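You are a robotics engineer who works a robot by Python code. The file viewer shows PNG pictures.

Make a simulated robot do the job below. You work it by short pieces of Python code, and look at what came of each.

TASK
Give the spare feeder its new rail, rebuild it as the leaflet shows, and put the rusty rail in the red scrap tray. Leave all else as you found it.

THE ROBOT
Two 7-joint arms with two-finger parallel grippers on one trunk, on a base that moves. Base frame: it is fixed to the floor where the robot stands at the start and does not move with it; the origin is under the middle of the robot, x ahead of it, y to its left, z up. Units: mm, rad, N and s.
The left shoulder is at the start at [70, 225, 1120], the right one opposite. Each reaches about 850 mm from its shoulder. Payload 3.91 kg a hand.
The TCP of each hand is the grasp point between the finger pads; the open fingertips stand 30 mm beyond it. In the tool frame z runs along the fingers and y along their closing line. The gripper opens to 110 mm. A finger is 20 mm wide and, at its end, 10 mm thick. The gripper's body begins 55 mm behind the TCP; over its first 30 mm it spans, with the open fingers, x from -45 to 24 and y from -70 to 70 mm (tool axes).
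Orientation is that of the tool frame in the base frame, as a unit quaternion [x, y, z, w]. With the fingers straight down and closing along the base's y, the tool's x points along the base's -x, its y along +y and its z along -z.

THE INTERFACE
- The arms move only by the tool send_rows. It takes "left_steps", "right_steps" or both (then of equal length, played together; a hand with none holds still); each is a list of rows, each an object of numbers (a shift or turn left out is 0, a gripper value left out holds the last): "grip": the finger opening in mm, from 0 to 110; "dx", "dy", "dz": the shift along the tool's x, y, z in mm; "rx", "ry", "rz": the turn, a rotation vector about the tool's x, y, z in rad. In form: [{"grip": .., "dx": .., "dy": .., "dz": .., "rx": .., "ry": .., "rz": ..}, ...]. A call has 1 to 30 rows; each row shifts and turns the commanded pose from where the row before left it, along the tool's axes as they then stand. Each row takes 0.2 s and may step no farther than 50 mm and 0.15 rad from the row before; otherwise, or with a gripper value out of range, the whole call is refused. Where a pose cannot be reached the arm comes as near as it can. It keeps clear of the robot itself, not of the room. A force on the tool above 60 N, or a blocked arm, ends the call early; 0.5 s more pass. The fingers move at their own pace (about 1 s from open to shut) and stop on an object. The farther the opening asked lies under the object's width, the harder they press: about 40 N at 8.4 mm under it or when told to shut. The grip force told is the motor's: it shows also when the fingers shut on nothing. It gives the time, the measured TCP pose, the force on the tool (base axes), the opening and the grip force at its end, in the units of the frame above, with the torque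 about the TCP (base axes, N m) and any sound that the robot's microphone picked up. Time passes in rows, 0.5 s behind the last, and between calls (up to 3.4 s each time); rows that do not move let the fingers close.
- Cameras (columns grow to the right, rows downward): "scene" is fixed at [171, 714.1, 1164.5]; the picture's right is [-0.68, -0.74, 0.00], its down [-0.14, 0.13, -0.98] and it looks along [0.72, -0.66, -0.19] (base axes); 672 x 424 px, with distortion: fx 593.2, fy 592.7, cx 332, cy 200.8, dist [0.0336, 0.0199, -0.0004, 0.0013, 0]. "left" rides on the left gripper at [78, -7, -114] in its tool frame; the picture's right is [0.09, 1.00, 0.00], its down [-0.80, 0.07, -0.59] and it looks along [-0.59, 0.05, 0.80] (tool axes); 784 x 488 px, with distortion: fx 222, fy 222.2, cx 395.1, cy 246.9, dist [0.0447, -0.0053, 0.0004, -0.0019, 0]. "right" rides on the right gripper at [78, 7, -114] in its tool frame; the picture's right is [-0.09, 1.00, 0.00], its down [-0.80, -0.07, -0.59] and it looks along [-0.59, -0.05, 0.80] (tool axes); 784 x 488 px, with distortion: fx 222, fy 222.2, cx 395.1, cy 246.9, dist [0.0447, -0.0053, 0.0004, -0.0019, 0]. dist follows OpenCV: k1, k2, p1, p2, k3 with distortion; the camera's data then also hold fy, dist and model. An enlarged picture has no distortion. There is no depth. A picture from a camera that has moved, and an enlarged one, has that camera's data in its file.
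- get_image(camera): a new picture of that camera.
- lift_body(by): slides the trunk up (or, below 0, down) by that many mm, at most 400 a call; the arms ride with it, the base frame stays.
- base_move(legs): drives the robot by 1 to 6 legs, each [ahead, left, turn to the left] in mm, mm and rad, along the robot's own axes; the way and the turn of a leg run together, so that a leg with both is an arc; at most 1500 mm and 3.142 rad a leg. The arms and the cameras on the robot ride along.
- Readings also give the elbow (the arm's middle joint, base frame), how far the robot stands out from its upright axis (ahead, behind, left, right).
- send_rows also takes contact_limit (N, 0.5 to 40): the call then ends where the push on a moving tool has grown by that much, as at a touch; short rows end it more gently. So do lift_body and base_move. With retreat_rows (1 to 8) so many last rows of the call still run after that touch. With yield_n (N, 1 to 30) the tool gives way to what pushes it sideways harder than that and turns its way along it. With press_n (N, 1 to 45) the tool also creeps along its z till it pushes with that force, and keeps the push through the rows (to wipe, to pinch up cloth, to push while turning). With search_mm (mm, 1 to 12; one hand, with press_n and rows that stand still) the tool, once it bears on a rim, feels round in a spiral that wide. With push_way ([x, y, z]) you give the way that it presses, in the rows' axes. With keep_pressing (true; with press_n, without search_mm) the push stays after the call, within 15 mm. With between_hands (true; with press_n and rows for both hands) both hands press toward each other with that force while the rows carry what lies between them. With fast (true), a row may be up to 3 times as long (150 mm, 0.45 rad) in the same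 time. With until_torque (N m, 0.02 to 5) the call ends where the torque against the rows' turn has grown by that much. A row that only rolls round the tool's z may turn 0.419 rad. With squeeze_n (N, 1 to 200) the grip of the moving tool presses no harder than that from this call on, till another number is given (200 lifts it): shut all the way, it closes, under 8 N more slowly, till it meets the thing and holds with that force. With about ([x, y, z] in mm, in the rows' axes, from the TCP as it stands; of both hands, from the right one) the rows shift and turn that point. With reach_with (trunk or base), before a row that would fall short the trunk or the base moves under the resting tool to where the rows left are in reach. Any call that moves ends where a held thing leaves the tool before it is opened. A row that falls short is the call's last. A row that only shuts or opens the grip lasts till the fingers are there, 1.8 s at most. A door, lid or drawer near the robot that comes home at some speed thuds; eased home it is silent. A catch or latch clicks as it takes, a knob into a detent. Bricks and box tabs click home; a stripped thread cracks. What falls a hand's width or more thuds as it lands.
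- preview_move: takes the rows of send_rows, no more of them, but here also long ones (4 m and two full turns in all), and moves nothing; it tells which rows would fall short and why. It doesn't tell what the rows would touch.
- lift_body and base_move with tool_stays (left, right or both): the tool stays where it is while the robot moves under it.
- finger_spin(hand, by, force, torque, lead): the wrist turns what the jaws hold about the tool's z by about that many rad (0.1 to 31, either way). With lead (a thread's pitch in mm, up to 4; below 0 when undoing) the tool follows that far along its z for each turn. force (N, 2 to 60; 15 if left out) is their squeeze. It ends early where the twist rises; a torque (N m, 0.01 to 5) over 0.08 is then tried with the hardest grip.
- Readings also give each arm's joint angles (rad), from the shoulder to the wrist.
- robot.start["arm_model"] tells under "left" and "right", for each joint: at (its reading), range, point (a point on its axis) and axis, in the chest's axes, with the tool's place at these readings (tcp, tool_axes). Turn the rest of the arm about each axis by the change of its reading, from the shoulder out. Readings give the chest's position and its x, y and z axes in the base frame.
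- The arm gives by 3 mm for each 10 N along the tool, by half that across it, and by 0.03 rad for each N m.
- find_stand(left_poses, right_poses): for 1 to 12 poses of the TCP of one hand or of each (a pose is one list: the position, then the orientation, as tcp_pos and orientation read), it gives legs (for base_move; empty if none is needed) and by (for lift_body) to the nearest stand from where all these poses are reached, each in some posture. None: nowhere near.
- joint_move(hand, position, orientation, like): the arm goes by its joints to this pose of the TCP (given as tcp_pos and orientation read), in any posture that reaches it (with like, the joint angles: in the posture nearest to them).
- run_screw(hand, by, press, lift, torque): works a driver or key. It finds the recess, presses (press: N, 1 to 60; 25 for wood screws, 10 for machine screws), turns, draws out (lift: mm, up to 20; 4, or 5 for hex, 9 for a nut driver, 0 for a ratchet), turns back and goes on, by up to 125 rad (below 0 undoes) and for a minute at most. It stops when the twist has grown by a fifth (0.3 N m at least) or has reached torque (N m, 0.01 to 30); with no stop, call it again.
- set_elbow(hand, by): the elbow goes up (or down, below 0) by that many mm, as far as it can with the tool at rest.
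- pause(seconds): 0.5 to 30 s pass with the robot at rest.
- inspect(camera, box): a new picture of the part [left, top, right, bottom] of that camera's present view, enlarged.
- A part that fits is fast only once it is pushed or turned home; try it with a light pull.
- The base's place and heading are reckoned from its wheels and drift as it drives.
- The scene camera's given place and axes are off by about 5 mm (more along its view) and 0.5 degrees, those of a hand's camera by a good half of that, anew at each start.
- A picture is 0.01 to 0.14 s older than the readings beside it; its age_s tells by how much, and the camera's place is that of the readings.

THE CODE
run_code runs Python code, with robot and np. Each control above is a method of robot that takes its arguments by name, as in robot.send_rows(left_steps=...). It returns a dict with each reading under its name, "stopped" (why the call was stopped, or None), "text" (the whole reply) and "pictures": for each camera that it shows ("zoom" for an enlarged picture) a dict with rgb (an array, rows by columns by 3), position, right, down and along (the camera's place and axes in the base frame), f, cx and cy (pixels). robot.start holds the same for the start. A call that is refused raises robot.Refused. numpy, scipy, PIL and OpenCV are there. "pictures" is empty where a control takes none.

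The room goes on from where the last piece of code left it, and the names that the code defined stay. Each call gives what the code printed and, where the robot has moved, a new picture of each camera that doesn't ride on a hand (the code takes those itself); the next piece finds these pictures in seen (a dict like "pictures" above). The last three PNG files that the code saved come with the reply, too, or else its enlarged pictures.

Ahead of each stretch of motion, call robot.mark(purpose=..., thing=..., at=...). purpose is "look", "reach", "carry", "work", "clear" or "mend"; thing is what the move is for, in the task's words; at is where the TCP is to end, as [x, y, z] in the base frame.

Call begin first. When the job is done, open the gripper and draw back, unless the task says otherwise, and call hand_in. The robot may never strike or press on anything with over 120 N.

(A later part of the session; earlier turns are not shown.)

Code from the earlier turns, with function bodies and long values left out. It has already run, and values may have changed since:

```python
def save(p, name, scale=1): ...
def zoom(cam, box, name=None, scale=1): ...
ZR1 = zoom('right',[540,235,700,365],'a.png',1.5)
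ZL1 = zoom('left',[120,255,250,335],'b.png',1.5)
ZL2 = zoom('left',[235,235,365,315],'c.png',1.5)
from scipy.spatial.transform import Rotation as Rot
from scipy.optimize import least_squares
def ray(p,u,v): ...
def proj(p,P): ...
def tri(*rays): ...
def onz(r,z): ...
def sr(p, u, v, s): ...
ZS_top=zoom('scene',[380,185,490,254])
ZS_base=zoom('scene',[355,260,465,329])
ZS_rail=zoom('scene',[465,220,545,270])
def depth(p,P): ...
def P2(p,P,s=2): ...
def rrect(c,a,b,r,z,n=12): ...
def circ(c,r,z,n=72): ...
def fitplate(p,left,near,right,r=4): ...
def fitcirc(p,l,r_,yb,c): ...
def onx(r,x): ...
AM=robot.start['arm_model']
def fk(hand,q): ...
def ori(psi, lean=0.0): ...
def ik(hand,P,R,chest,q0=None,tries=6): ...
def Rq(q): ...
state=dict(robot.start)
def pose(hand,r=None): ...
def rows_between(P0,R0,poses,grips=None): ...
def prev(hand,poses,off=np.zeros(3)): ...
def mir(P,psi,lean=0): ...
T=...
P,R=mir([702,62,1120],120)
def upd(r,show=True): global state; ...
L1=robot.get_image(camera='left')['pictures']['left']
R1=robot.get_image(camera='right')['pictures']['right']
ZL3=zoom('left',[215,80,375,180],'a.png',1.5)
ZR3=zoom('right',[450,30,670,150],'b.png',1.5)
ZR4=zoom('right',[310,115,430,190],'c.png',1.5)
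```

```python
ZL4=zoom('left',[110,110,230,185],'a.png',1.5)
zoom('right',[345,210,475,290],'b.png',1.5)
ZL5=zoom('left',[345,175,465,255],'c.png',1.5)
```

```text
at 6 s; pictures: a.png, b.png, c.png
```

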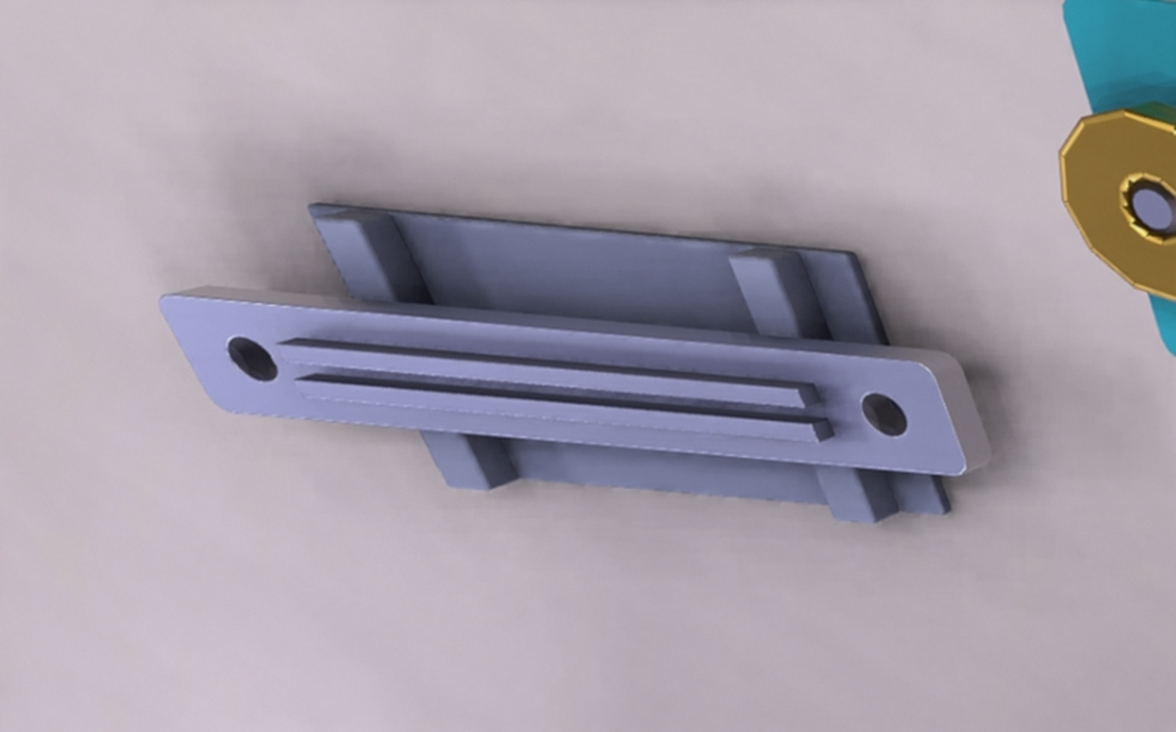

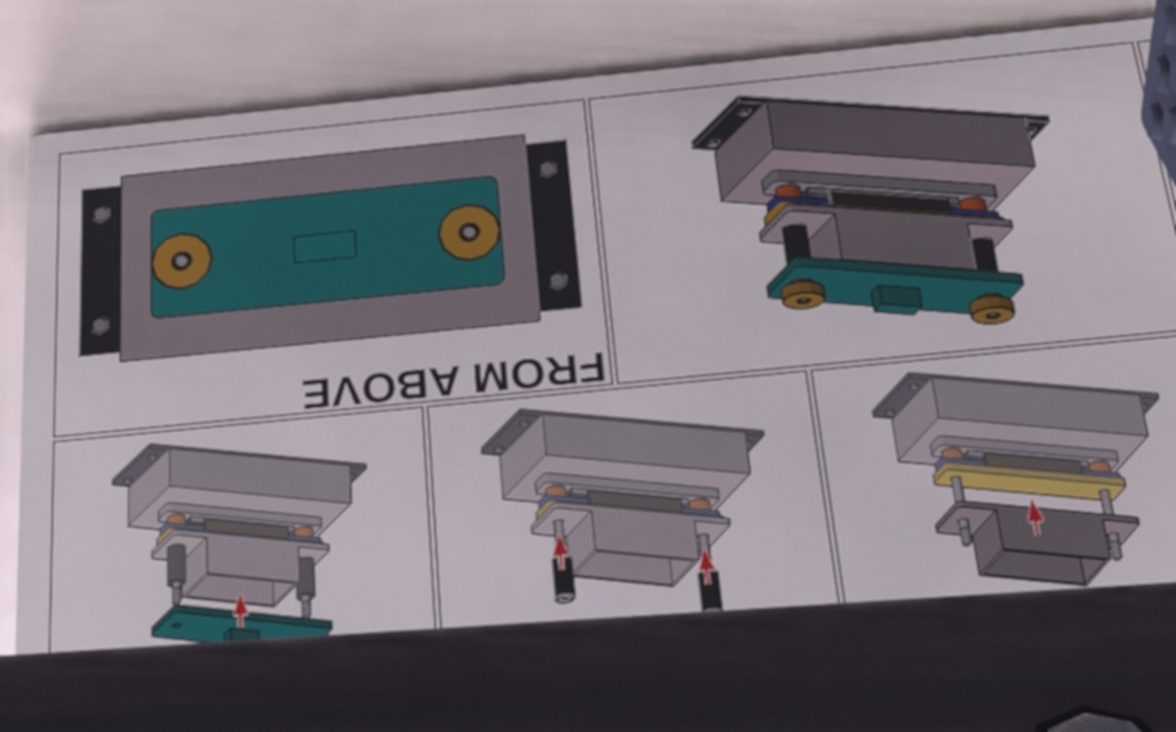

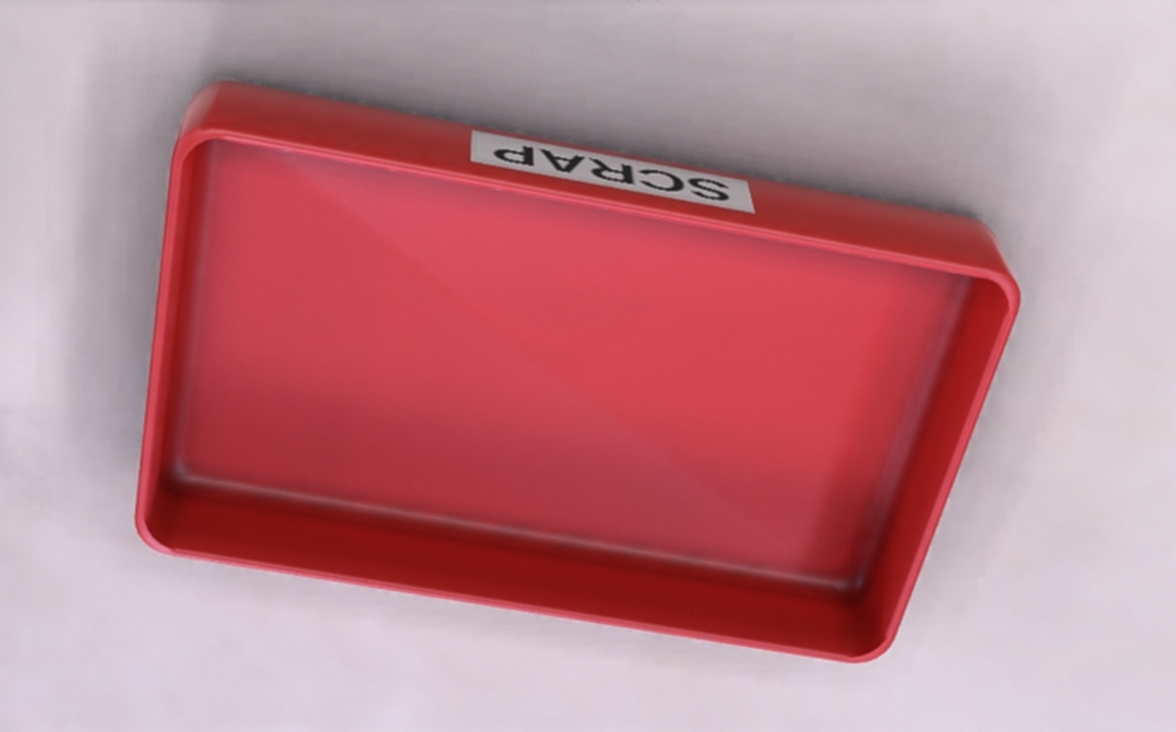

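```python
OBS=[]  # (cam, pic, name, u, v, epoch)
def ob(cam,p,s,epoch=1,**pts):
    meta={k:v for k,v in p.items() if k!='rgb'}
    for n,(u,v) in pts.items(): OBS.append((cam,meta,n,(u+.5)/s-.5,(v+.5)/s-.5,epoch))
ob('scene',ZS_top,2,sL=(383,238),sR=(1083,97))
ob('scene',ZS_base,2,bLF=(626,688),bLB=(238,546),boxLF=(832,368),plLF=(672,778))
ob('scene',ZS_rail,2,hN=(241,452),hF=(905,247),boxRF=(637,714))
ob('right',ZR1,1.5,0,sL=(660,597),boxLF=(543,162),plLF=(505,80))
ob('left',ZL2,1.5,0,plLF=(1067,250),bLF=(1024,301))
ob('left',ZL1,1.5,0,hN=(746,386),hF=(188,354))
ob('left',ZL3,1.5,sL=(775,448),sR=(140,388.5),bLF=(1037,242),bLB=(1039,463),boxLF=(975,171),boxRF=(204,95),plLF=(1075,183))
ob('right',ZR3,1.5,sL=(1037,348),sR=(411,413),bRF=(92,279),bRB=(75,494),boxLF=(902,110),boxRF=(173,192))
ob('right',ZR4,1.5,hN=(904.5,364.5),hF=(243.5,426))
ob('left',ZL4,1.5,hN=(884,414),hF=(253,359))
CAL={c:np.zeros(6) for c in('left','right','scene')}
def corr(cam,p,cal=None,drift=None):
    c=(cal or CAL)[cam]; q=dict(p)
    M=np.stack([p['right'],p['down'],p['along']],1)
    U,_,Vt=np.linalg.svd(M); M=U@Vt
    q['position']=np.array(p['position'])+M@c[:3]; M=M@Rot.from_rotvec(c[3:]).as_matrix()
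    if drift is not None:
        Z=Rot.from_rotvec([0,0,drift[2]]).as_matrix(); o=np.array([700,0,0.])
        q['position']=Z@(q['position']-o)+o+[drift[0],drift[1],0]; M=Z@M
    q['right'],q['down'],q['along']=M.T
    return q
PTS={}; PRI=[]  # priors: functions of the point dict
def bundle(verbose=True):
    global CAL,PTS,DRIFT
    names=sorted({o[2] for o in OBS if sum(1 for k in OBS if k[2]==o[2])>1})
    X0=[tri(*[ray(o[1],o[3],o[4]) for o in OBS if o[2]==n])[0] for n in names]
    keys=sorted({(o[0],)+tuple(o[1]['position']) for o in OBS if o[0]!='scene'})
    def unpack(x):
        cal={'left':x[0:6],'right':x[6:12],'scene':x[12:18]}
        return cal,x[18:21],{n:x[21+3*i:24+3*i] for i,n in enumerate(names)}
    def res(x,rep=False):
        cal,dr,pts=unpack(x); out=[]
        for cam,p,n,u,v,ep in OBS:
            if n not in pts: continue
            q=corr(cam,p,cal,dr if (ep==0 or cam=='scene') else None)
            o,d=ray(q,u,v); e=np.cross(pts[n]-o,d); dist=np.linalg.norm(pts[n]-o)
            out+=list(e/(0.15+dist*0.0005))
            if rep and np.linalg.norm(e)>.45: print('  res',cam,ep,n,round(np.linalg.norm(e),2))
        for c in('left','right'): out+=list(cal[c][:3]/1.7)+list(cal[c][3:]/0.003)
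        out+=list(cal['scene'][:3]/4)+list(cal['scene'][3:]/0.006)+[dr[0]/10,dr[1]/10,dr[2]/.02]
        for f in PRI: out+=list(np.atleast_1d(f(pts)))
        return np.array(out)
    s=least_squares(res,np.r_[np.zeros(21),np.ravel(X0)],x_scale=np.r_[([1]*3+[.002]*3)*3,1,1,.002,np.ones(3*len(names))])
    CAL,DRIFT,PTS=unpack(s.x); res(s.x,True)
    if verbose:
        for c in CAL: print(c,CAL[c][:3],CAL[c][3:]*1000)
        print('drift',DRIFT[:2],DRIFT[2]*1000)
        for n in names: print(n,PTS[n])
        print('pitch',np.linalg.norm(PTS['sL']-PTS['sR']),np.linalg.norm(PTS['hN']-PTS['hF']))
def cc(cam,p): return corr(cam,p,None,DRIFT if cam=='scene' else None)
PRI+=[lambda p:(p['sL'][2]-p['sR'][2])/.1, lambda p:(p['hN'][2]-p['hF'][2])/.1, lambda p:(p['bLF'][2]-p['bLB'][2])/.1, lambda p:(p['boxLF'][2]-p['boxRF'][2])/.2,
      lambda p:(np.linalg.norm(p['sL']-p['sR'])-np.linalg.norm(p['hN']-p['hF']))/.1]
print('raw',tri(sr(ZL3,775,448,1.5),sr(ZR3,1037,348,1.5)),tri(sr(ZL3,140,388.5,1.5),sr(ZR3,411,413,1.5)))
bundle()
```

```text
raw (array([ 702.28,   73.61, 1003.42]), [1.68, 1.68]) (array([ 702.12,  -68.34, 1001.67]), [1.53, 1.53])
  res right 0 sL 0.51
  res right 0 plLF 0.52
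  res left 0 hF 0.76
  res left 1 hN 0.46
  res left 1 hF 0.7
left [-1.84 -0.09 -1.3 ] [ 4.49 -3.83 -2.52]
right [ 2.21 -0.42  1.61] [1.19 2.29 1.37]
scene [ 1.45 -3.1  -0.31] [ 3.77  7.52 -1.11]
drift [2.08 1.54] -0.07701087274609734
bLB [731.   110.41 860.44]
bLF [671.   110.69 860.43]
boxLF [651.9   99.85 900.51]
boxRF [651.41 -97.9  900.49]
hF [ 778.72 -369.09  876.76]
hN [ 779.11 -228.99  876.75]
plLF [655.94 121.2  857.32]
sL [ 700.37   71.   1008.4 ]
sR [ 700.2   -69.12 1008.4 ]
pitch 140.11548301443747 140.1023363536679
at 6 s; pictures: none, as the robot has not moved
```

```python
def quat(R): return [float(x) for x in Rot.from_matrix(R).as_quat()]
# nut flats
for nm,p,c,vs in [('L',ZL3,'sL',[(763,376),(797,382),(825,408),(838,446),(835,485),(816,509),(785,516),(751,510),(724,484),(711,447),(714,410),(735,384)]),('R',ZR3,'sR',[(423,337),(456,344),(473,368),(474,404),(457,441),(428,471),(396,485),(367,478),(349,453),(347,416),(363,381),(391,352)])]:
    q=cc('left' if nm=='L' else 'right',p); V=np.array([onz(sr(q,u,v,1.5),1008.4)-PTS[c] for u,v in vs])
    print(nm,np.degrees(np.arctan2(V[:,1],V[:,0]))%30,np.linalg.norm(V[:,:2],axis=1).mean())
chest=np.array(state['chest position'])
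P=[700.4,71,1110]; R=ori(90)
q,e,mg=ik('left',P,R,chest,q0=[2.1,0.35,-2.05,1.8,-1.1,.4,1.5],tries=1); print(q,e,mg)
robot.mark(purpose='reach',thing='left thumb nut of the spare feeder',at=[700,71,1027])
r=upd(robot.joint_move(hand='left',position=P,orientation=quat(R),like=[float(x) for x in q]))
L2=robot.get_image(camera='left')['pictures']['left']; save(L2,'l.png',1.5)
```

```text
L [5.17 6.04 7.01 4.96 0.44 1.53 2.11 3.39 5.66 5.45 3.69 2.24] 14.88940357497799
R [ 3.67  1.51  2.6   1.96  0.98 28.83 29.47 29.36 28.17 27.06 29.69  1.11] 14.556751120614933
[ 2.27  0.4  -2.07  2.   -1.12  0.5   1.55] 0.0016135317876451395 0.34291098705153344
Traceback (most recent call last):
  File "code17", line 11, in <module>
    r=upd(robot.joint_move(hand='left',position=P,orientation=quat(R),like=[float(x) for x in q]))
          ~~~~~~~~~~~~~~~~^^^^^^^^^^^^^^^^^^^^^^^^^^^^^^^^^^^^^^^^^^^^^^^^^^^^^^^^^^^^^^^^^^^^^^^
Refused: it found no way there; nothing moved
at 6 s; pictures: scene
```

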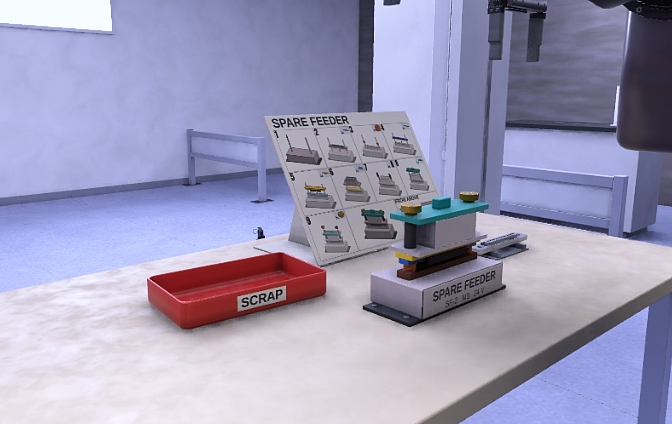

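```python
q0=np.array(state['left_joint angles'])
for t in np.linspace(0,1,9):
    p,Rr,pts=fk('left',q0+(q-q0)*t); print(round(t,2),p+chest,Rr[:,2])
print(prev('left',[([700,71,1110],ori(90))])['text'])
for wp in ([620,350,1100],[600,450,1080],[600,520,1080],[650,520,1100],[560,380,1050],[650,450,1000],[650,300,1050]):
    print(wp,prev('left',[(wp,ori(120)),([700,200,1100],ori(100)),([700,71,1110],ori(90)),([700,0,1080],ori(90)),([700,0,930],ori(90))])['text'])
```

```text
0.0 [ 683.88  196.39 1302.39] [ 0.01 -0.   -1.  ]
0.12 [ 685.92  302.49 1318.48] [ 0.16 -0.18 -0.97]
0.25 [ 681.75  356.25 1288.56] [ 0.26 -0.39 -0.88]
0.38 [ 696.49  340.27 1241.15] [ 0.26 -0.6  -0.75]
0.5 [ 719.41  263.52 1208.31] [ 0.16 -0.75 -0.65]
0.62 [ 723.67  158.52 1193.81] [-0.02 -0.77 -0.63]
0.75 [ 702.41   69.21 1175.53] [-0.17 -0.65 -0.75]
0.88 [ 682.82   34.06 1139.41] [-0.17 -0.37 -0.91]
1.0 [ 700.4   71.  1110. ] [-0. -0. -1.]
left hand would fall short: row 1 (row 1: joint 2, 5 at its end (1 is at the shoulder); short by 55.0 mm and 0.367 rad; another posture of the arm reaches the last pose; with reach_with the robot looks for a place from which the rows are in reach)
[620, 350, 1100] left hand would fall short: row 3, 4, 5 (row 3: joint 1, 2, 5 at its end (1 is at the shoulder); short by 26.0 mm and 0.035 rad; another posture of the arm reaches the last pose; with reach_with the robot looks for a place from which the rows are in reach)
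[600, 450, 1080] left hand would fall short: row 3, 4, 5 (row 3: joint 1, 2, 5 at its end (1 is at the shoulder); short by 28.0 mm and 0.035 rad; another posture of the arm reaches the last pose; with reach_with the robot looks for a place from which the rows are in reach)
[600, 520, 1080] left hand would fall short: row 3, 4, 5 (row 3: joint 1, 2, 5 at its end (1 is at the shoulder); short by 28.0 mm and 0.035 rad; another posture of the arm reaches the last pose; with reach_with the robot looks for a place from which the rows are in reach)
[650, 520, 1100] left hand would fall short: row 3, 4, 5 (row 3: joint 1, 2, 5 at its end (1 is at the shoulder); short by 28.0 mm and 0.035 rad; another posture of the arm reaches the last pose; with reach_with the robot looks for a place from which the rows are in reach)
[560, 380, 1050] left hand would fall short: row 3, 4, 5 (row 3: joint 1, 2, 5 at its end (1 is at the shoulder); short by 27.0 mm and 0.035 rad; another posture of the arm reaches the last pose; with reach_with the robot looks for a place from which the rows are in reach)
[650, 450, 1000] left hand would fall short: row 3, 4, 5 (row 3: joint 1, 2, 5 at its end (1 is at the shoulder); short by 29.0 mm and 0.035 rad; another posture of the arm reaches the last pose; with reach_with the robot looks for a place from which the rows are in reach)
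[650, 300, 1050] left hand would fall short: row 3, 4, 5 (row 3: joint 1, 2, 5 at its end (1 is at the shoulder); short by 27.0 mm and 0.035 rad; another posture of the arm reaches the last pose; with reach_with the robot looks for a place from which the rows are in reach)
at 6 s; pictures: scene
```

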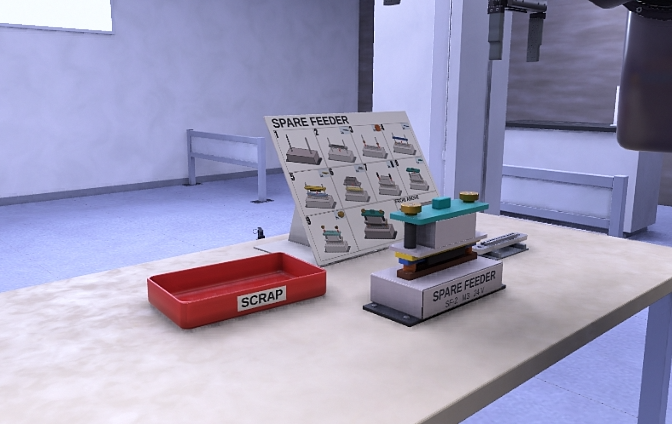

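```python
def ik3(hand,P,R,chest,q3,s):
    m=AM[hand]; lo,hi=np.array(m['range']).T
    def res(q):
        p,Rq_,_=fk(hand,q); return np.r_[p-(np.array(P)-chest),300*Rot.from_matrix(Rq_@R.T).as_rotvec(),100*(q[2]-q3)]
    o=least_squares(res,np.clip(s,lo+.01,hi-.01),bounds=(lo,hi)); return o.x,np.linalg.norm(o.fun[:6]),np.minimum(o.x-lo,hi-o.x).min()
def dev(hand,q0,q1):
    ts=np.linspace(0,1,21); F=[fk(hand,q0+(q1-q0)*t) for t in ts]; ps=np.array([f[0] for f in F])
    line=ps[0]+np.outer(ts,ps[-1]-ps[0]); return np.linalg.norm(ps-line,axis=1).max(), min(ps[0,2],ps[-1,2])-ps[:,2].min(), np.degrees(np.arccos(min(-f[1][2,2] for f in F)))
for P in ([700,71,1110],[700,120,1130],[700,160,1160],[700,200,1200]):
  for q3 in (-2.4,-2.2,-2.0,-1.8,-1.6,-1.4):
    qq,e,mg=ik3('left',P,ori(90),chest,q3,q); print(P,q3,qq,round(e,1),round(mg,2),np.round(dev('left',q0,qq)))
```

```text
[700, 71, 1110] -2.4 [ 2.56  0.21 -2.4   2.05 -0.67  0.63  1.72] 0.0 0.17 [181.   0.  61.]
[700, 71, 1110] -2.2 [ 2.39  0.34 -2.2   2.02 -0.96  0.56  1.61] 0.0 0.37 [194.   0.  55.]
[700, 71, 1110] -2.0 [ 2.21  0.43 -2.    1.99 -1.2   0.47  1.53] 0.0 0.26 [204.   0.  49.]
[700, 71, 1110] -1.8 [ 2.03  0.47 -1.8   1.96 -1.4   0.37  1.47] 0.0 0.06 [214.   0.  44.]
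[700, 71, 1110] -1.6 [ 1.95  0.5  -1.72  1.96 -1.47  0.32  1.46] 4.2 0.0 [218.   0.  42.]
[700, 71, 1110] -1.4 [ 1.93  0.51 -1.69  1.98 -1.47  0.31  1.47] 10.8 0.0 [219.   0.  42.]
[700, 120, 1130] -2.4 [ 2.59  0.39 -2.4   2.1  -0.84  0.64  1.55] 0.0 0.17 [175.   1.  56.]
[700, 120, 1130] -2.2 [ 2.42  0.51 -2.2   2.07 -1.09  0.56  1.46] 0.0 0.37 [187.   0.  50.]
[700, 120, 1130] -2.0 [ 2.25  0.59 -2.    2.05 -1.29  0.48  1.41] 0.0 0.18 [195.   0.  45.]
[700, 120, 1130] -1.8 [ 2.08  0.63 -1.8   2.02 -1.46  0.4   1.37] 0.0 0.0 [203.   0.  41.]
[700, 120, 1130] -1.6 [ 2.05  0.65 -1.77  2.04 -1.47  0.38  1.38] 6.9 0.0 [204.   0.  40.]
[700, 120, 1130] -1.4 [ 2.03  0.66 -1.74  2.05 -1.47  0.36  1.38] 14.0 0.0 [205.   0.  39.]
[700, 160, 1160] -2.4 [ 2.65  0.53 -2.4   2.11 -0.99  0.69  1.39] 0.0 0.17 [172.   4.  53.]
[700, 160, 1160] -2.2 [ 2.49  0.64 -2.2   2.08 -1.21  0.61  1.32] 0.0 0.25 [182.   1.  48.]
[700, 160, 1160] -2.0 [ 2.33  0.7  -2.    2.06 -1.39  0.54  1.28] 0.0 0.08 [189.   0.  43.]
[700, 160, 1160] -1.8 [ 2.23  0.73 -1.89  2.05 -1.47  0.49  1.27] 3.9 0.0 [193.   0.  41.]
[700, 160, 1160] -1.6 [ 2.2   0.75 -1.85  2.07 -1.47  0.47  1.29] 11.4 0.0 [194.   0.  40.]
[700, 160, 1160] -1.4 [ 2.17  0.77 -1.82  2.09 -1.47  0.45  1.3 ] 19.1 0.0 [195.   0.  40.]
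[700, 200, 1200] -2.4 [ 2.73  0.64 -2.4   2.07 -1.17  0.75  1.2 ] 0.0 0.17 [170.   8.  51.]
[700, 200, 1200] -2.2 [ 2.58  0.73 -2.2   2.04 -1.37  0.68  1.14] 0.0 0.1 [180.   6.  46.]
[700, 200, 1200] -2.0 [ 2.47  0.78 -2.07  2.03 -1.47  0.62  1.13] 3.2 0.0 [184.   4.  44.]
[700, 200, 1200] -1.8 [ 2.44  0.79 -2.03  2.05 -1.47  0.6   1.15] 11.1 0.0 [185.   3.  43.]
[700, 200, 1200] -1.6 [ 2.41  0.81 -1.99  2.06 -1.47  0.58  1.18] 19.1 0.0 [186.   2.  42.]
[700, 200, 1200] -1.4 [ 2.37  0.83 -1.95  2.08 -1.47  0.56  1.2 ] 27.3 0.0 [187.   1.  42.]
at 6 s; pictures: none, as the robot has not moved
```

```python
done=False
for P,q3 in (([700.4,71,1110],-2.28),([700,100,1125],-2.3),([700,130,1140],-2.3),([700,160,1160],-2.3)):
    qq,e,mg=ik3('left',P,ori(90),chest,q3,q)
    try:
        r=upd(robot.joint_move(hand='left',position=P,orientation=quat(ori(90)),like=[float(x) for x in qq])); done=True; print(P,q3); break
    except robot.Refused as ex: print(P,q3,ex)
if done:
    L2=robot.get_image(camera='left')['pictures']['left']; save(L2,'l.png',1.5)
```

```text
[700.4, 71, 1110] -2.28 it found no way there; nothing moved
[700, 100, 1125] -2.3 it found no way there; nothing moved
[700, 130, 1140] -2.3 it found no way there; nothing moved
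[700, 160, 1160] -2.3 it found no way there; nothing moved
at 6 s; pictures: scene
```

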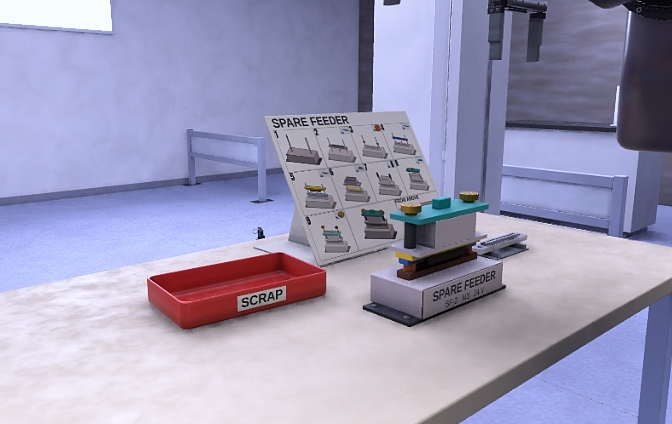

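```python
print(robot.find_stand(left_poses=[[700,71,1110]+quat(ori(90)),[700,0,930]+quat(ori(90)),[890,235,890]+quat(ori(83)),[700,60,935]+quat(ori(90,-30))],right_poses=[[700,-69,1110]+quat(ori(-90)),[780,-300,900]+quat(ori(-90))])['text'])
m=AM['left']; lo,hi=np.array(m['range']).T
def best_target(hand,q0,P,psi,w=1.):
    def res(qq):
        p,Rq_,_=fk(hand,qq); ts=np.linspace(0,1,7)[1:-1]; p0=fk(hand,q0)[0]
        d=[np.linalg.norm(fk(hand,q0+(qq-q0)*t)[0]-(p0+(p-p0)*t))*.02*w for t in ts]
        return np.r_[p-(np.array(P)-chest),300*Rot.from_matrix(Rq_@ori(psi).T).as_rotvec(),d]
    o=least_squares(res,np.clip(q,lo+.16,hi-.16),bounds=(lo+.15,hi-.15),max_nfev=40); return o.x,np.linalg.norm(o.fun[:6])
for P in ([700,71,1110],[750,150,1150],[650,200,1100],[700,300,1100],[650,350,1100],[800,200,1150],[620,420,1100]):
    qq,e=best_target('left',q0,P,90); print(P,qq,round(e,1),np.round(dev('left',q0,qq)))
# from a lower, outer start in the present branch
for W in ([680,260,1180],[660,300,1130],[640,350,1100]):
    for psi in (135,):
        qw,e,mg=ik('left',W,ori(psi),chest,q0=q0,tries=1); print(W,qw,round(e,1),round(mg,2),np.round(dev('left',qw,q)))
```

```text
legs: [[0.0, 0.0, -0.262]]
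by: 0.0
[700, 71, 1110] [ 2.45  0.3  -2.28  2.03 -0.86  0.59  1.65] 0.0 [189.   0.  57.]
[750, 150, 1150] [ 2.53  0.43 -2.42  1.91 -0.96  0.69  1.33] 0.0 [183.   9.  56.]
[650, 200, 1100] [ 2.57  0.77 -2.42  2.33 -1.09  0.44  1.37] 0.0 [171.   0.  42.]
[700, 300, 1100] [ 2.46  1.01 -2.42  2.07 -1.32  0.36  0.92] 10.6 [187.   4.  36.]
[650, 350, 1100] [ 2.41  1.14 -2.42  2.12 -1.32  0.25  0.87] 71.1 [195.   0.  31.]
[800, 200, 1150] [ 2.42  0.48 -2.42  1.7  -1.11  0.68  1.05] 0.1 [193.  22.  54.]
[620, 420, 1100] [ 2.3   1.36 -2.42  1.97 -1.32  0.1   0.56] 123.8 [213.   0.  25.]
[680, 260, 1180] [-0.27  2.37  0.53  2.16 -1.18  0.69  1.85] 0.0 0.19 [109.   0.  50.]
[660, 300, 1130] [-0.21  2.27  0.32  2.25 -1.13  0.54  1.77] 0.0 0.27 [91.  2. 48.]
[640, 350, 1100] [-0.06  2.2   0.02  2.27 -1.11  0.44  1.61] 0.0 0.25 [99. 17. 45.]
at 6 s; pictures: scene
```

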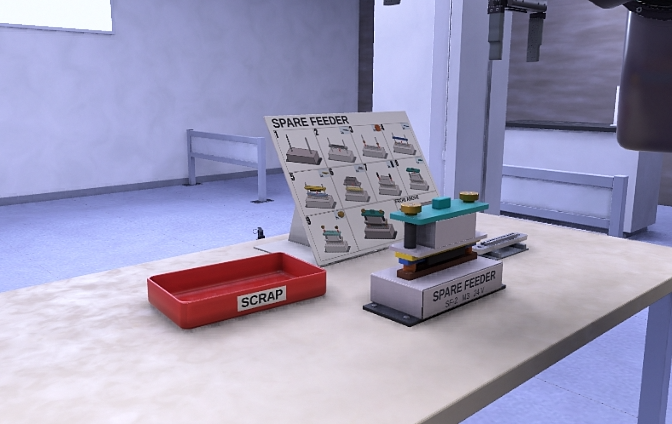

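```python
for h,P,R in [('left',[700,71,1110],ori(90)),('left',[700,71,1027],ori(90)),('left',[700,0,1080],ori(90)),('left',[700,0,930],ori(90)),('left',[890,235,890],ori(83)),('left',[700,60,935],ori(90,-30)),('left',[700,60,1050],ori(90,-30)),('left',[700,90,935],ori(90,40)),('left',[700,90,1050],ori(90,40)),('right',[700,-69,1110],ori(-90)),('right',[780,-300,900],ori(-90)),('right',[700,0,930],ori(-90))]:
    print(h,P,robot.find_stand(**{h+'_poses':[P+quat(R)]})['text'].replace('\n',' '))
```

```text
left [700, 71, 1110] legs: [] by: 0.0
left [700, 71, 1027] legs: [] by: 0.0
left [700, 0, 1080] legs: [] by: 0.0
left [700, 0, 930] legs: [] by: 0.0
left [890, 235, 890] legs: [[75.0, 0.0, 0.0]] by: 0.0
left [700, 60, 935] legs: [] by: 0.0
left [700, 60, 1050] legs: [] by: 0.0
left [700, 90, 935] legs: [] by: 0.0
left [700, 90, 1050] legs: [] by: 0.0
right [700, -69, 1110] legs: [] by: 0.0
right [780, -300, 900] legs: [] by: 0.0
right [700, 0, 930] legs: [] by: 0.0
at 6 s; pictures: scene
```

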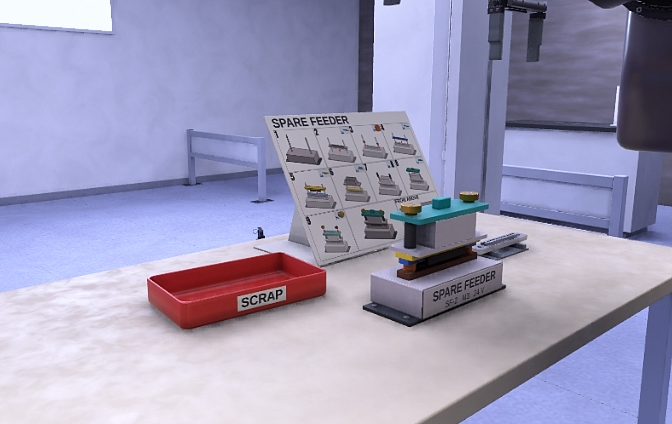

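```python
done=False
for P,psi in (([700.4,71,1110],90),([700.4,71,1110],120),([700.4,71,1110],150),([700.4,71,1080],90)):
    try:
        r=upd(robot.joint_move(hand='left',position=P,orientation=quat(ori(psi)))); done=True; print(P,psi); break
    except robot.Refused as ex: print(P,psi,ex)
if done:
    L2=robot.get_image(camera='left')['pictures']['left']; save(L2,'l.png',1.5)
```

```text
[700.4, 71, 1110] 90 it found no way there; nothing moved
[700.4, 71, 1110] 120 it found no way there; nothing moved
[700.4, 71, 1110] 150 it found no way there; nothing moved
[700.4, 71, 1080] 90 it found no way there; nothing moved
at 6 s; pictures: scene
```

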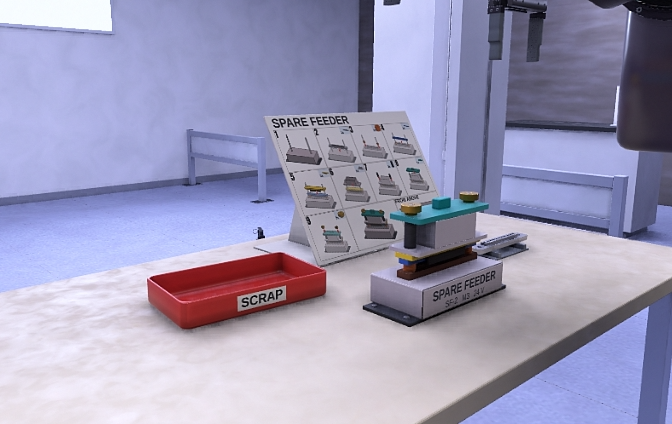

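```python
from scipy.spatial.transform import Slerp
def wp(P,R=None,g=None,v=220,blend=0): return dict(P=np.array(P,float),R=R,g=g,v=v,blend=blend)
def plan(P0,R0,g0,wps,acc=450,wmax=0.68):
    # returns list of (P,R,g) at 0.2 s
    N=[dict(P=np.array(P0,float),R=R0,g=g0,v=0,blend=0)]
    for w in wps:
        w=dict(w); 
        if w['R'] is None: w['R']=N[-1]['R']
        if w['g'] is None: w['g']=N[-1]['g']
        N.append(w)
    n=len(N)-1
    sl=Slerp(np.arange(n+1),Rot.from_matrix([w['R'] for w in N]))
    Ls=[max(np.linalg.norm(N[i+1]['P']-N[i]['P']),1e-6) for i in range(n)]
    U=np.linspace(0,n,n*120+1)
    def lin(u):
        i=min(int(u),n-1); return N[i]['P']+(N[i+1]['P']-N[i]['P'])*(u-i)
    Pp=np.array([lin(u) for u in U])
    for i in range(1,n):
        b=N[i]['blend']
        if b>0:
            a0=min(b/Ls[i-1],.5 if N[i-1]['blend']>0 else .95); a1=min(b/Ls[i],.5 if N[i+1]['blend']>0 and i+1<n else .95)
            A,B=lin(i-a0),lin(i+a1)
            for k,u in enumerate(U):
                if i-a0<=u<=i+a1:
                    t=.5*(u-i+a0)/a0 if u<=i else .5+.5*(u-i)/a1
                    Pp[k]=(1-t)**2*A+2*t*(1-t)*N[i]['P']+t*t*B
    Rs=sl(U); ds=np.linalg.norm(np.diff(Pp,axis=0),axis=1); da=(Rs[:-1].inv()*Rs[1:]).magnitude()
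    vlim=np.array([N[min(int(u+1e-9),n-1)+1]['v'] for u in U[:-1]],float)
    s=np.maximum(np.maximum(ds,da*vlim/wmax),1e-6)
    v=np.r_[vlim,0.]; v[1:]=np.minimum(v[1:],vlim); v[0]=0
    for i in range(1,n):
        if N[i]['blend']==0:
            c=(N[i]['P']-N[i-1]['P'])@(N[i+1]['P']-N[i]['P'])/Ls[i]/Ls[i-1]
            if c<.95: v[i*120]=0
    for k in range(len(s)): v[k+1]=min(v[k+1],np.sqrt(v[k]**2+2*acc*s[k]))
    for k in range(len(s)-1,-1,-1): v[k]=min(v[k],np.sqrt(v[k+1]**2+2*acc*s[k]))
    T=np.r_[0,np.cumsum(2*s/np.maximum(v[:-1]+v[1:],1e-6))]
    m=max(1,int(np.ceil(T[-1]/.2))); uu=np.interp(np.linspace(0,T[-1],m+1)[1:],T,U); uu=np.clip(uu,0,n)
    out=[]
    for u in uu:
        P=np.array([np.interp(u,U,Pp[:,j]) for j in range(3)])
        out.append((P,sl(u).as_matrix(),N[min(int(np.ceil(u-1e-9)),n)]['g']))
    return out
GRIP={'left':110.,'right':110.}; CMD={}
def brief(r,hands):
    for h in hands:
        P,R=pose(h,r); s=f"{h}: tcp {P} F {np.array(r[h+'_wrist_force'])} T {np.array(r[h+'_ft_torque'])} w {r[h+'_gripper_width']} gf {r[h+'_grip_force']} q {np.array(r[h+'_joint angles'])}"
        if h in CMD: s+=f"\n    err {P-CMD[h][0]} rot(mrad) {Rot.from_matrix(R@CMD[h][1].T).as_rotvec()*1000}"
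        print(s)
    known=('time_s','left_','right_','trunk travel','robot x','stands out','chest')
    extra=[l for l in r['text'].split('\n') if not l.startswith(known) or 'mean' in l]
    print('t',r['time_s'],'chest z',r['chest position'][2],'stopped',r['stopped'],extra)
def start_of(h): return pose(h)
def go(left=None,right=None,check=True,hold=0,dry=False,**kw):
    tr={}
    for h,w in (('left',left),('right',right)):
        if w is not None:
            P0,R0=start_of(h); tr[h]=(P0,R0,plan(P0,R0,None,w))
    n=max(len(t[2]) for t in tr.values())+hold; steps={}
    for h,(P0,R0,t) in tr.items():
        t=t+[t[-1]]*(n-len(t)); rows=rows_between(P0,R0,[(a,b) for a,b,c in t],[c for a,b,c in t]); steps[h+'_steps']=rows
    assert n<=30,n
    if check or dry:
        tx=robot.preview_move(**steps)['text']
        if dry or 'short' in tx:
            print('PREVIEW',n,tx); return None
    r=upd(robot.send_rows(**steps,**kw),False)
    for h,(P0,R0,t) in tr.items():
        CMD[h]=(t[-1][0],t[-1][1])
        if t[-1][2] is not None: GRIP[h]=t[-1][2]
    brief(r,tr.keys()); return r
print(prev('left',[([670,280,1150],ori(135))])['text'])
```

```text
every row is in reach
at 6 s; pictures: scene
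```

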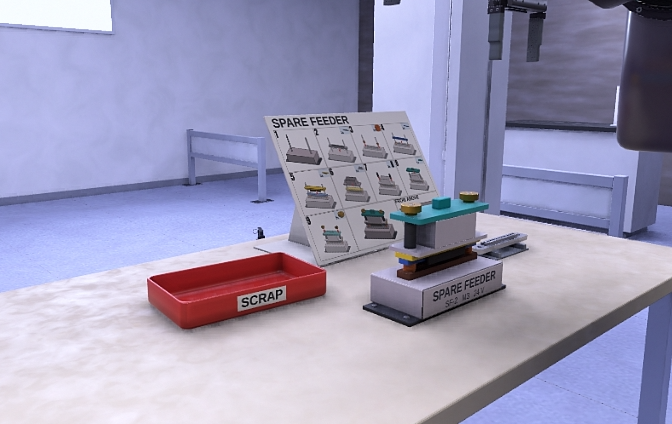

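```python
robot.mark(purpose='reach',thing='left thumb nut of the spare feeder',at=[700,71,1027])
go(left=[wp([670,260,1150],ori(120),g=52)])
q0=np.array(state['left_joint angles']); chest=np.array(state['chest position'])
done=False
for P,q3 in (([700.4,71,1110],-2.05),([700.4,71,1110],-1.9),([700.4,71,1110],-2.25)):
    qq,e,mg=ik3('left',P,ori(90),chest,q3,q); print(dev('left',q0,qq))
    try:
        r=upd(robot.joint_move(hand='left',position=P,orientation=quat(ori(90)),like=[float(x) for x in qq])); done=True; print(P,q3); break
    except robot.Refused as ex: print(P,q3,ex)
L2=robot.get_image(camera='left')['pictures']['left']; save(L2,'l.png',1.5)
```

```text
left: tcp [ 668.1  261.6 1151. ] F [0.2 0.2 0.3] T [0.01 0.01 0.  ] w 51.8 gf 0.1 q [-0.31  2.29  0.55  2.24 -1.2   0.59  1.63]
    err [-1.9  1.6  1. ] rot(mrad) [2.73 0.73 2.71]
t 8.6 chest z 1288.0 stopped None ["left joints allow a turn about the tool's z of: [4.712, -1.396]"]
(np.float64(90.16094613897478), np.float64(0.7161691972817721), np.float64(47.88599910266727))
[700.4, 71, 1110] -2.05 it found no way there; nothing moved
(np.float64(99.4239217482052), np.float64(0.19769487801812602), np.float64(43.74329222597059))
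[700.4, 71, 1110] -1.9 it found no way there; nothing moved
(np.float64(125.4177934537461), np.float64(3.3003803530222626), np.float64(54.12232435787616))
[700.4, 71, 1110] -2.25 it found no way there; nothing moved
at 9 s; pictures: scene, l.png
```

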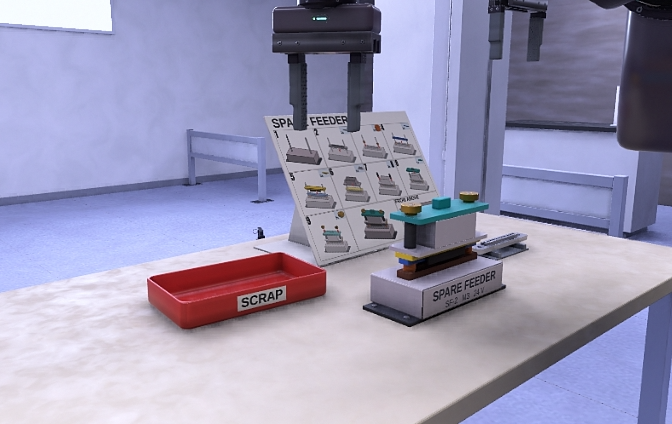

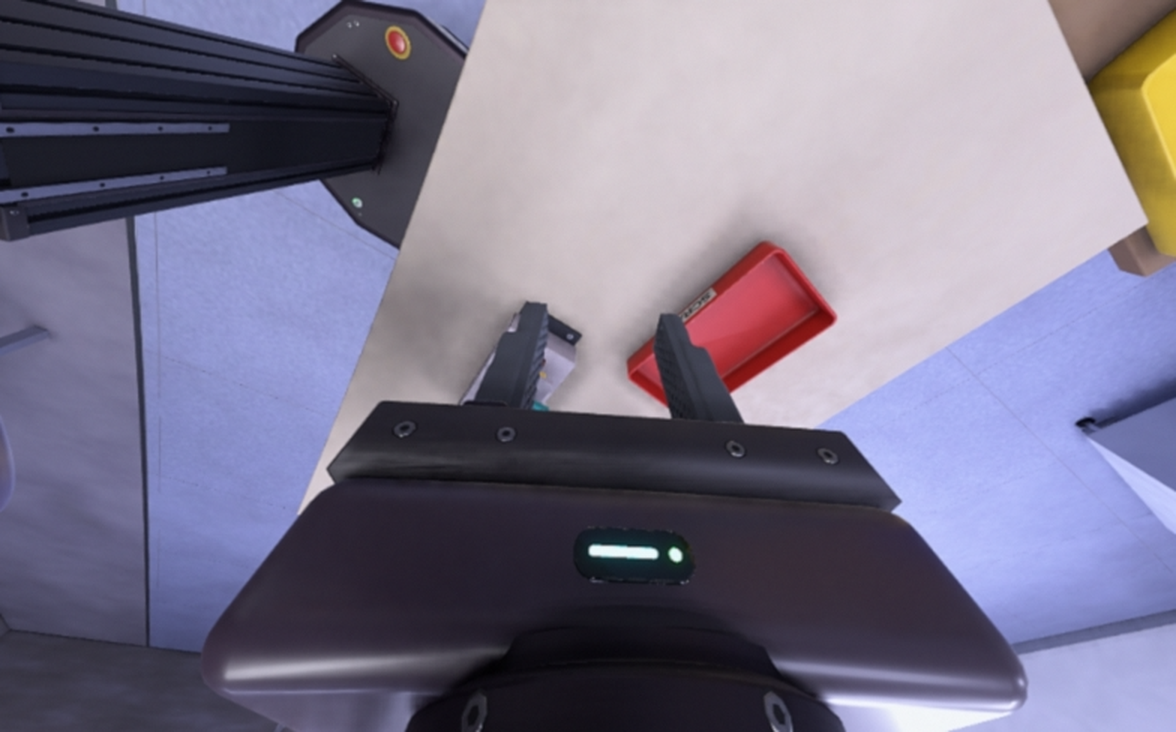

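```python
def near_target(hand,q0,P,psi,mg=.12):
    def res(qq):
        p,Rq_,_=fk(hand,qq)
        return np.r_[p-(np.array(P)-chest),300*Rot.from_matrix(Rq_@ori(psi).T).as_rotvec(),.5*(qq-q0)]
    l=lo+mg; h=hi-mg; h[1]=1.5
    o=least_squares(res,np.clip([1.5,.8,-1.7,2.1,-1.2,0,1.3],l+.01,h-.01),bounds=(l,h),max_nfev=60); return o.x,np.linalg.norm(o.fun[:6])
for P in ([700,71,1110],[660,120,1100],[620,150,1100],[640,200,1100],[600,200,1050],[600,260,1050],[640,200,1020],[620,260,980],[670,260,1150],[670,260,1050],[750,200,1050],[800,200,1050]):
    qq,e=near_target('left',q0,P,100); print(P,qq,round(e,1),np.round(dev('left',q0,qq)))
```

```text
[700, 71, 1110] [ 2.08  0.47 -1.86  1.97 -1.35  0.4   1.66] 0.0 [101.   0.  43.]
[660, 120, 1100] [ 2.12  0.66 -1.89  2.2  -1.35  0.36  1.68] 0.0 [88.  0. 37.]
[620, 150, 1100] [ 2.19  0.8  -1.91  2.38 -1.35  0.37  1.72] 0.0 [78.  0. 34.]
[640, 200, 1100] [ 2.31  0.93 -2.1   2.34 -1.35  0.37  1.51] 0.0 [80.  2. 32.]
[600, 200, 1050] [ 2.09  0.97 -2.05  2.39 -1.35  0.2   1.55] 17.6 [84.  0. 28.]
[600, 260, 1050] [ 2.37  1.17 -2.37  2.39 -1.35  0.2   1.3 ] 16.2 [88.  1. 25.]
[640, 200, 1020] [ 1.93  0.96 -1.99  2.3  -1.35  0.07  1.47] 0.0 [93.  0. 25.]
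[620, 260, 980] [ 1.82  1.22 -2.03  2.31 -1.35 -0.09  1.24] 0.0 [102.   0.  17.]
[670, 260, 1150] [ 2.67  0.94 -2.42  2.2  -1.35  0.54  1.23] 0.0 [77. 20. 36.]
[670, 260, 1050] [ 2.2   1.07 -2.21  2.2  -1.35  0.19  1.23] 0.0 [91.  3. 26.]
[750, 200, 1050] [ 1.97  0.77 -2.01  1.88 -1.35  0.23  1.24] 0.0 [104.   7.  33.]
[800, 200, 1050] [ 1.93  0.66 -2.    1.65 -1.35  0.27  1.13] 0.0 [114.  16.  36.]
at 9 s; pictures: none, as the robot has not moved
```

```python
done=False
for P,uselike in (([700.4,71,1110],False),([700.4,71,1110],True),([700,71,1150],True),([660,120,1110],True),([620,150,1110],True),([640,200,1100],True),([640,200,1060],True),([670,260,1060],True)):
    qq,e=near_target('left',q0,P,95)
    try:
        kw=dict(like=[float(x) for x in qq]) if uselike else {}
        r=upd(robot.joint_move(hand='left',position=P,orientation=quat(ori(95)),**kw)); done=True; print(P,qq); break
    except robot.Refused as ex: print(P,ex)
if done:
    L2=robot.get_image(camera='left')['pictures']['left']; save(L2,'l.png',1.5)
```

```text
[700.4, 71, 1110] it found no way there; nothing moved
[700.4, 71, 1110] it found no way there; nothing moved
[700, 71, 1150] it found no way there; nothing moved
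[660, 120, 1110] it found no way there; nothing moved
time_s: 14.3
left_tcp_pos: [619.7, 150.3, 1110.0]
left_orientation: [0.676, 0.737, 0.0, 0.0]
left_wrist_force: [0.2, -0.1, 0.1]
left_ft_torque: [-0.03, 0.02, 0.0]
left_gripper_width: 51.8
left_grip_force: 0.0
left_joint angles: [2.325, 0.782, -2.004, 2.403, -1.269, 0.435, 1.66]
left_elbow: [530.1, 421.9, 1438.8]
right_tcp_pos: [738.1, -245.4, 1244.6]
right_orientation: [0.001, 1.0, 0.002, 0.0]
right_wrist_force: [-1.0, 0.2, 1.5]
right_ft_torque: [0.02, 0.01, 0.0]
right_gripper_width: 109.7
right_grip_force: 0.2
right_joint angles: [-0.368, 2.552, 0.651, 1.847, -1.285, 0.852, 2.494]
right_elbow: [464.2, -382.1, 1523.9]
trunk travel left (down, up): [-784.0, 156.0]
robot x, y, heading: [291.6, -1.4, -0.008]
stands out: [503.0, 265.0, 498.0, 461.0]
chest position: [294.4, -2.0, 1289.7]
chest axes: [[1.0, -0.0033, -0.0035], [0.0033, 1.0, 0.0001], [0.0035, -0.0001, 1.0]]
[620, 150, 1110] [ 2.23  0.8  -1.91  2.38 -1.35  0.41  1.63]
at 14 s; pictures: scene, l.png
```

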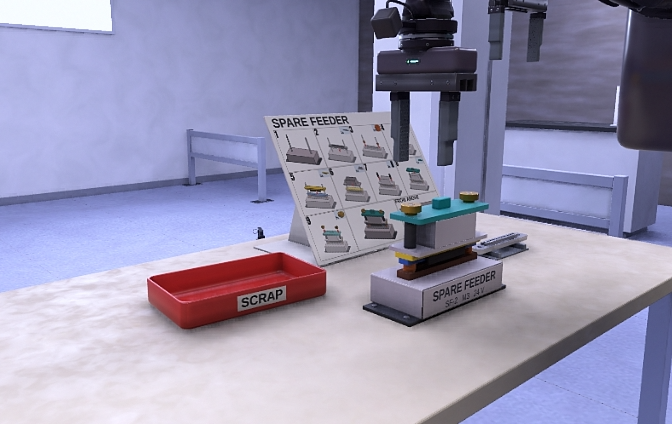

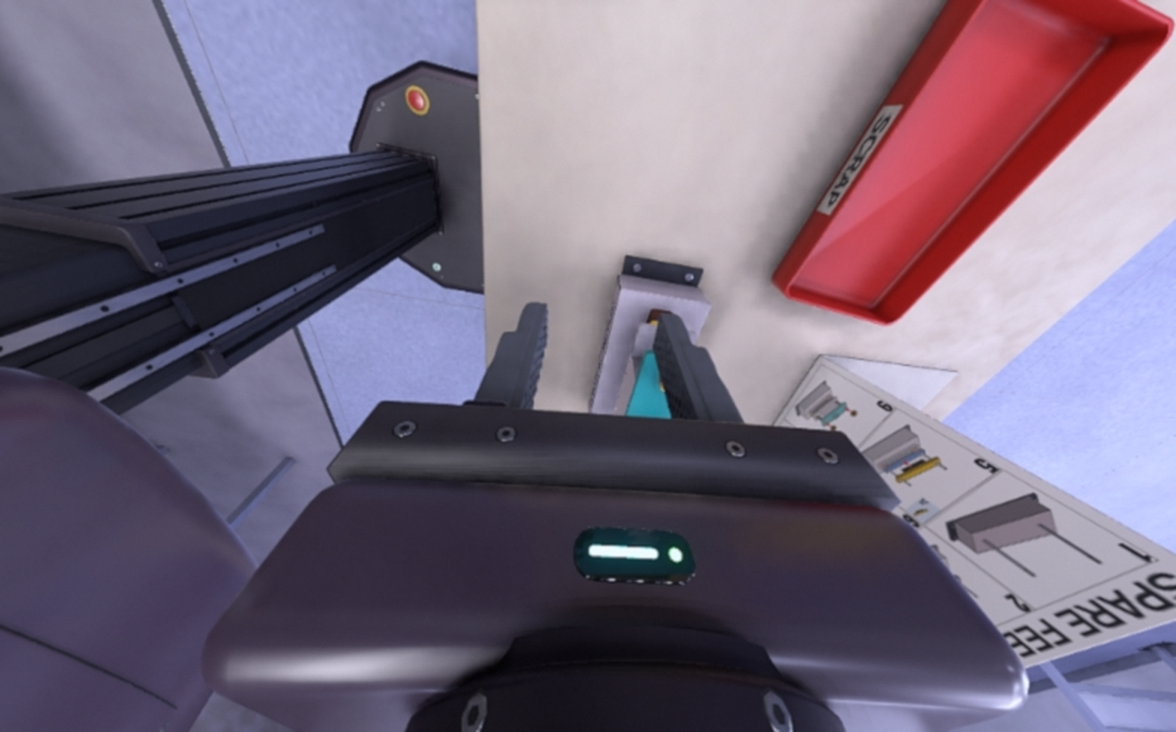

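```python
ZL6=zoom('left',[385,160,495,230],'a.png',1.5)
go(left=[wp([700.4,71,1075],ori(90))])
ZL7=zoom('left',[325,115,485,235],'b.png',1.5)
ZS2=zoom('scene',[370,140,490,230],'c.png',2)
```

```text
left: tcp [ 699.9   70.7 1074.9] F [ 0.1 -0.3 -0.2] T [-0.01 -0.03 -0.02] w 51.8 gf 0.1 q [ 2.14  0.43 -2.03  2.01 -1.16  0.38  1.55]
    err [-0.5 -0.3 -0.1] rot(mrad) [-1.41 -1.41  8.49]
t 16.4 chest z 1289.9 stopped None ["left joints allow a turn about the tool's z of: [4.712, -1.396]"]
at 16 s; pictures: scene, a.png, b.png, c.png
```

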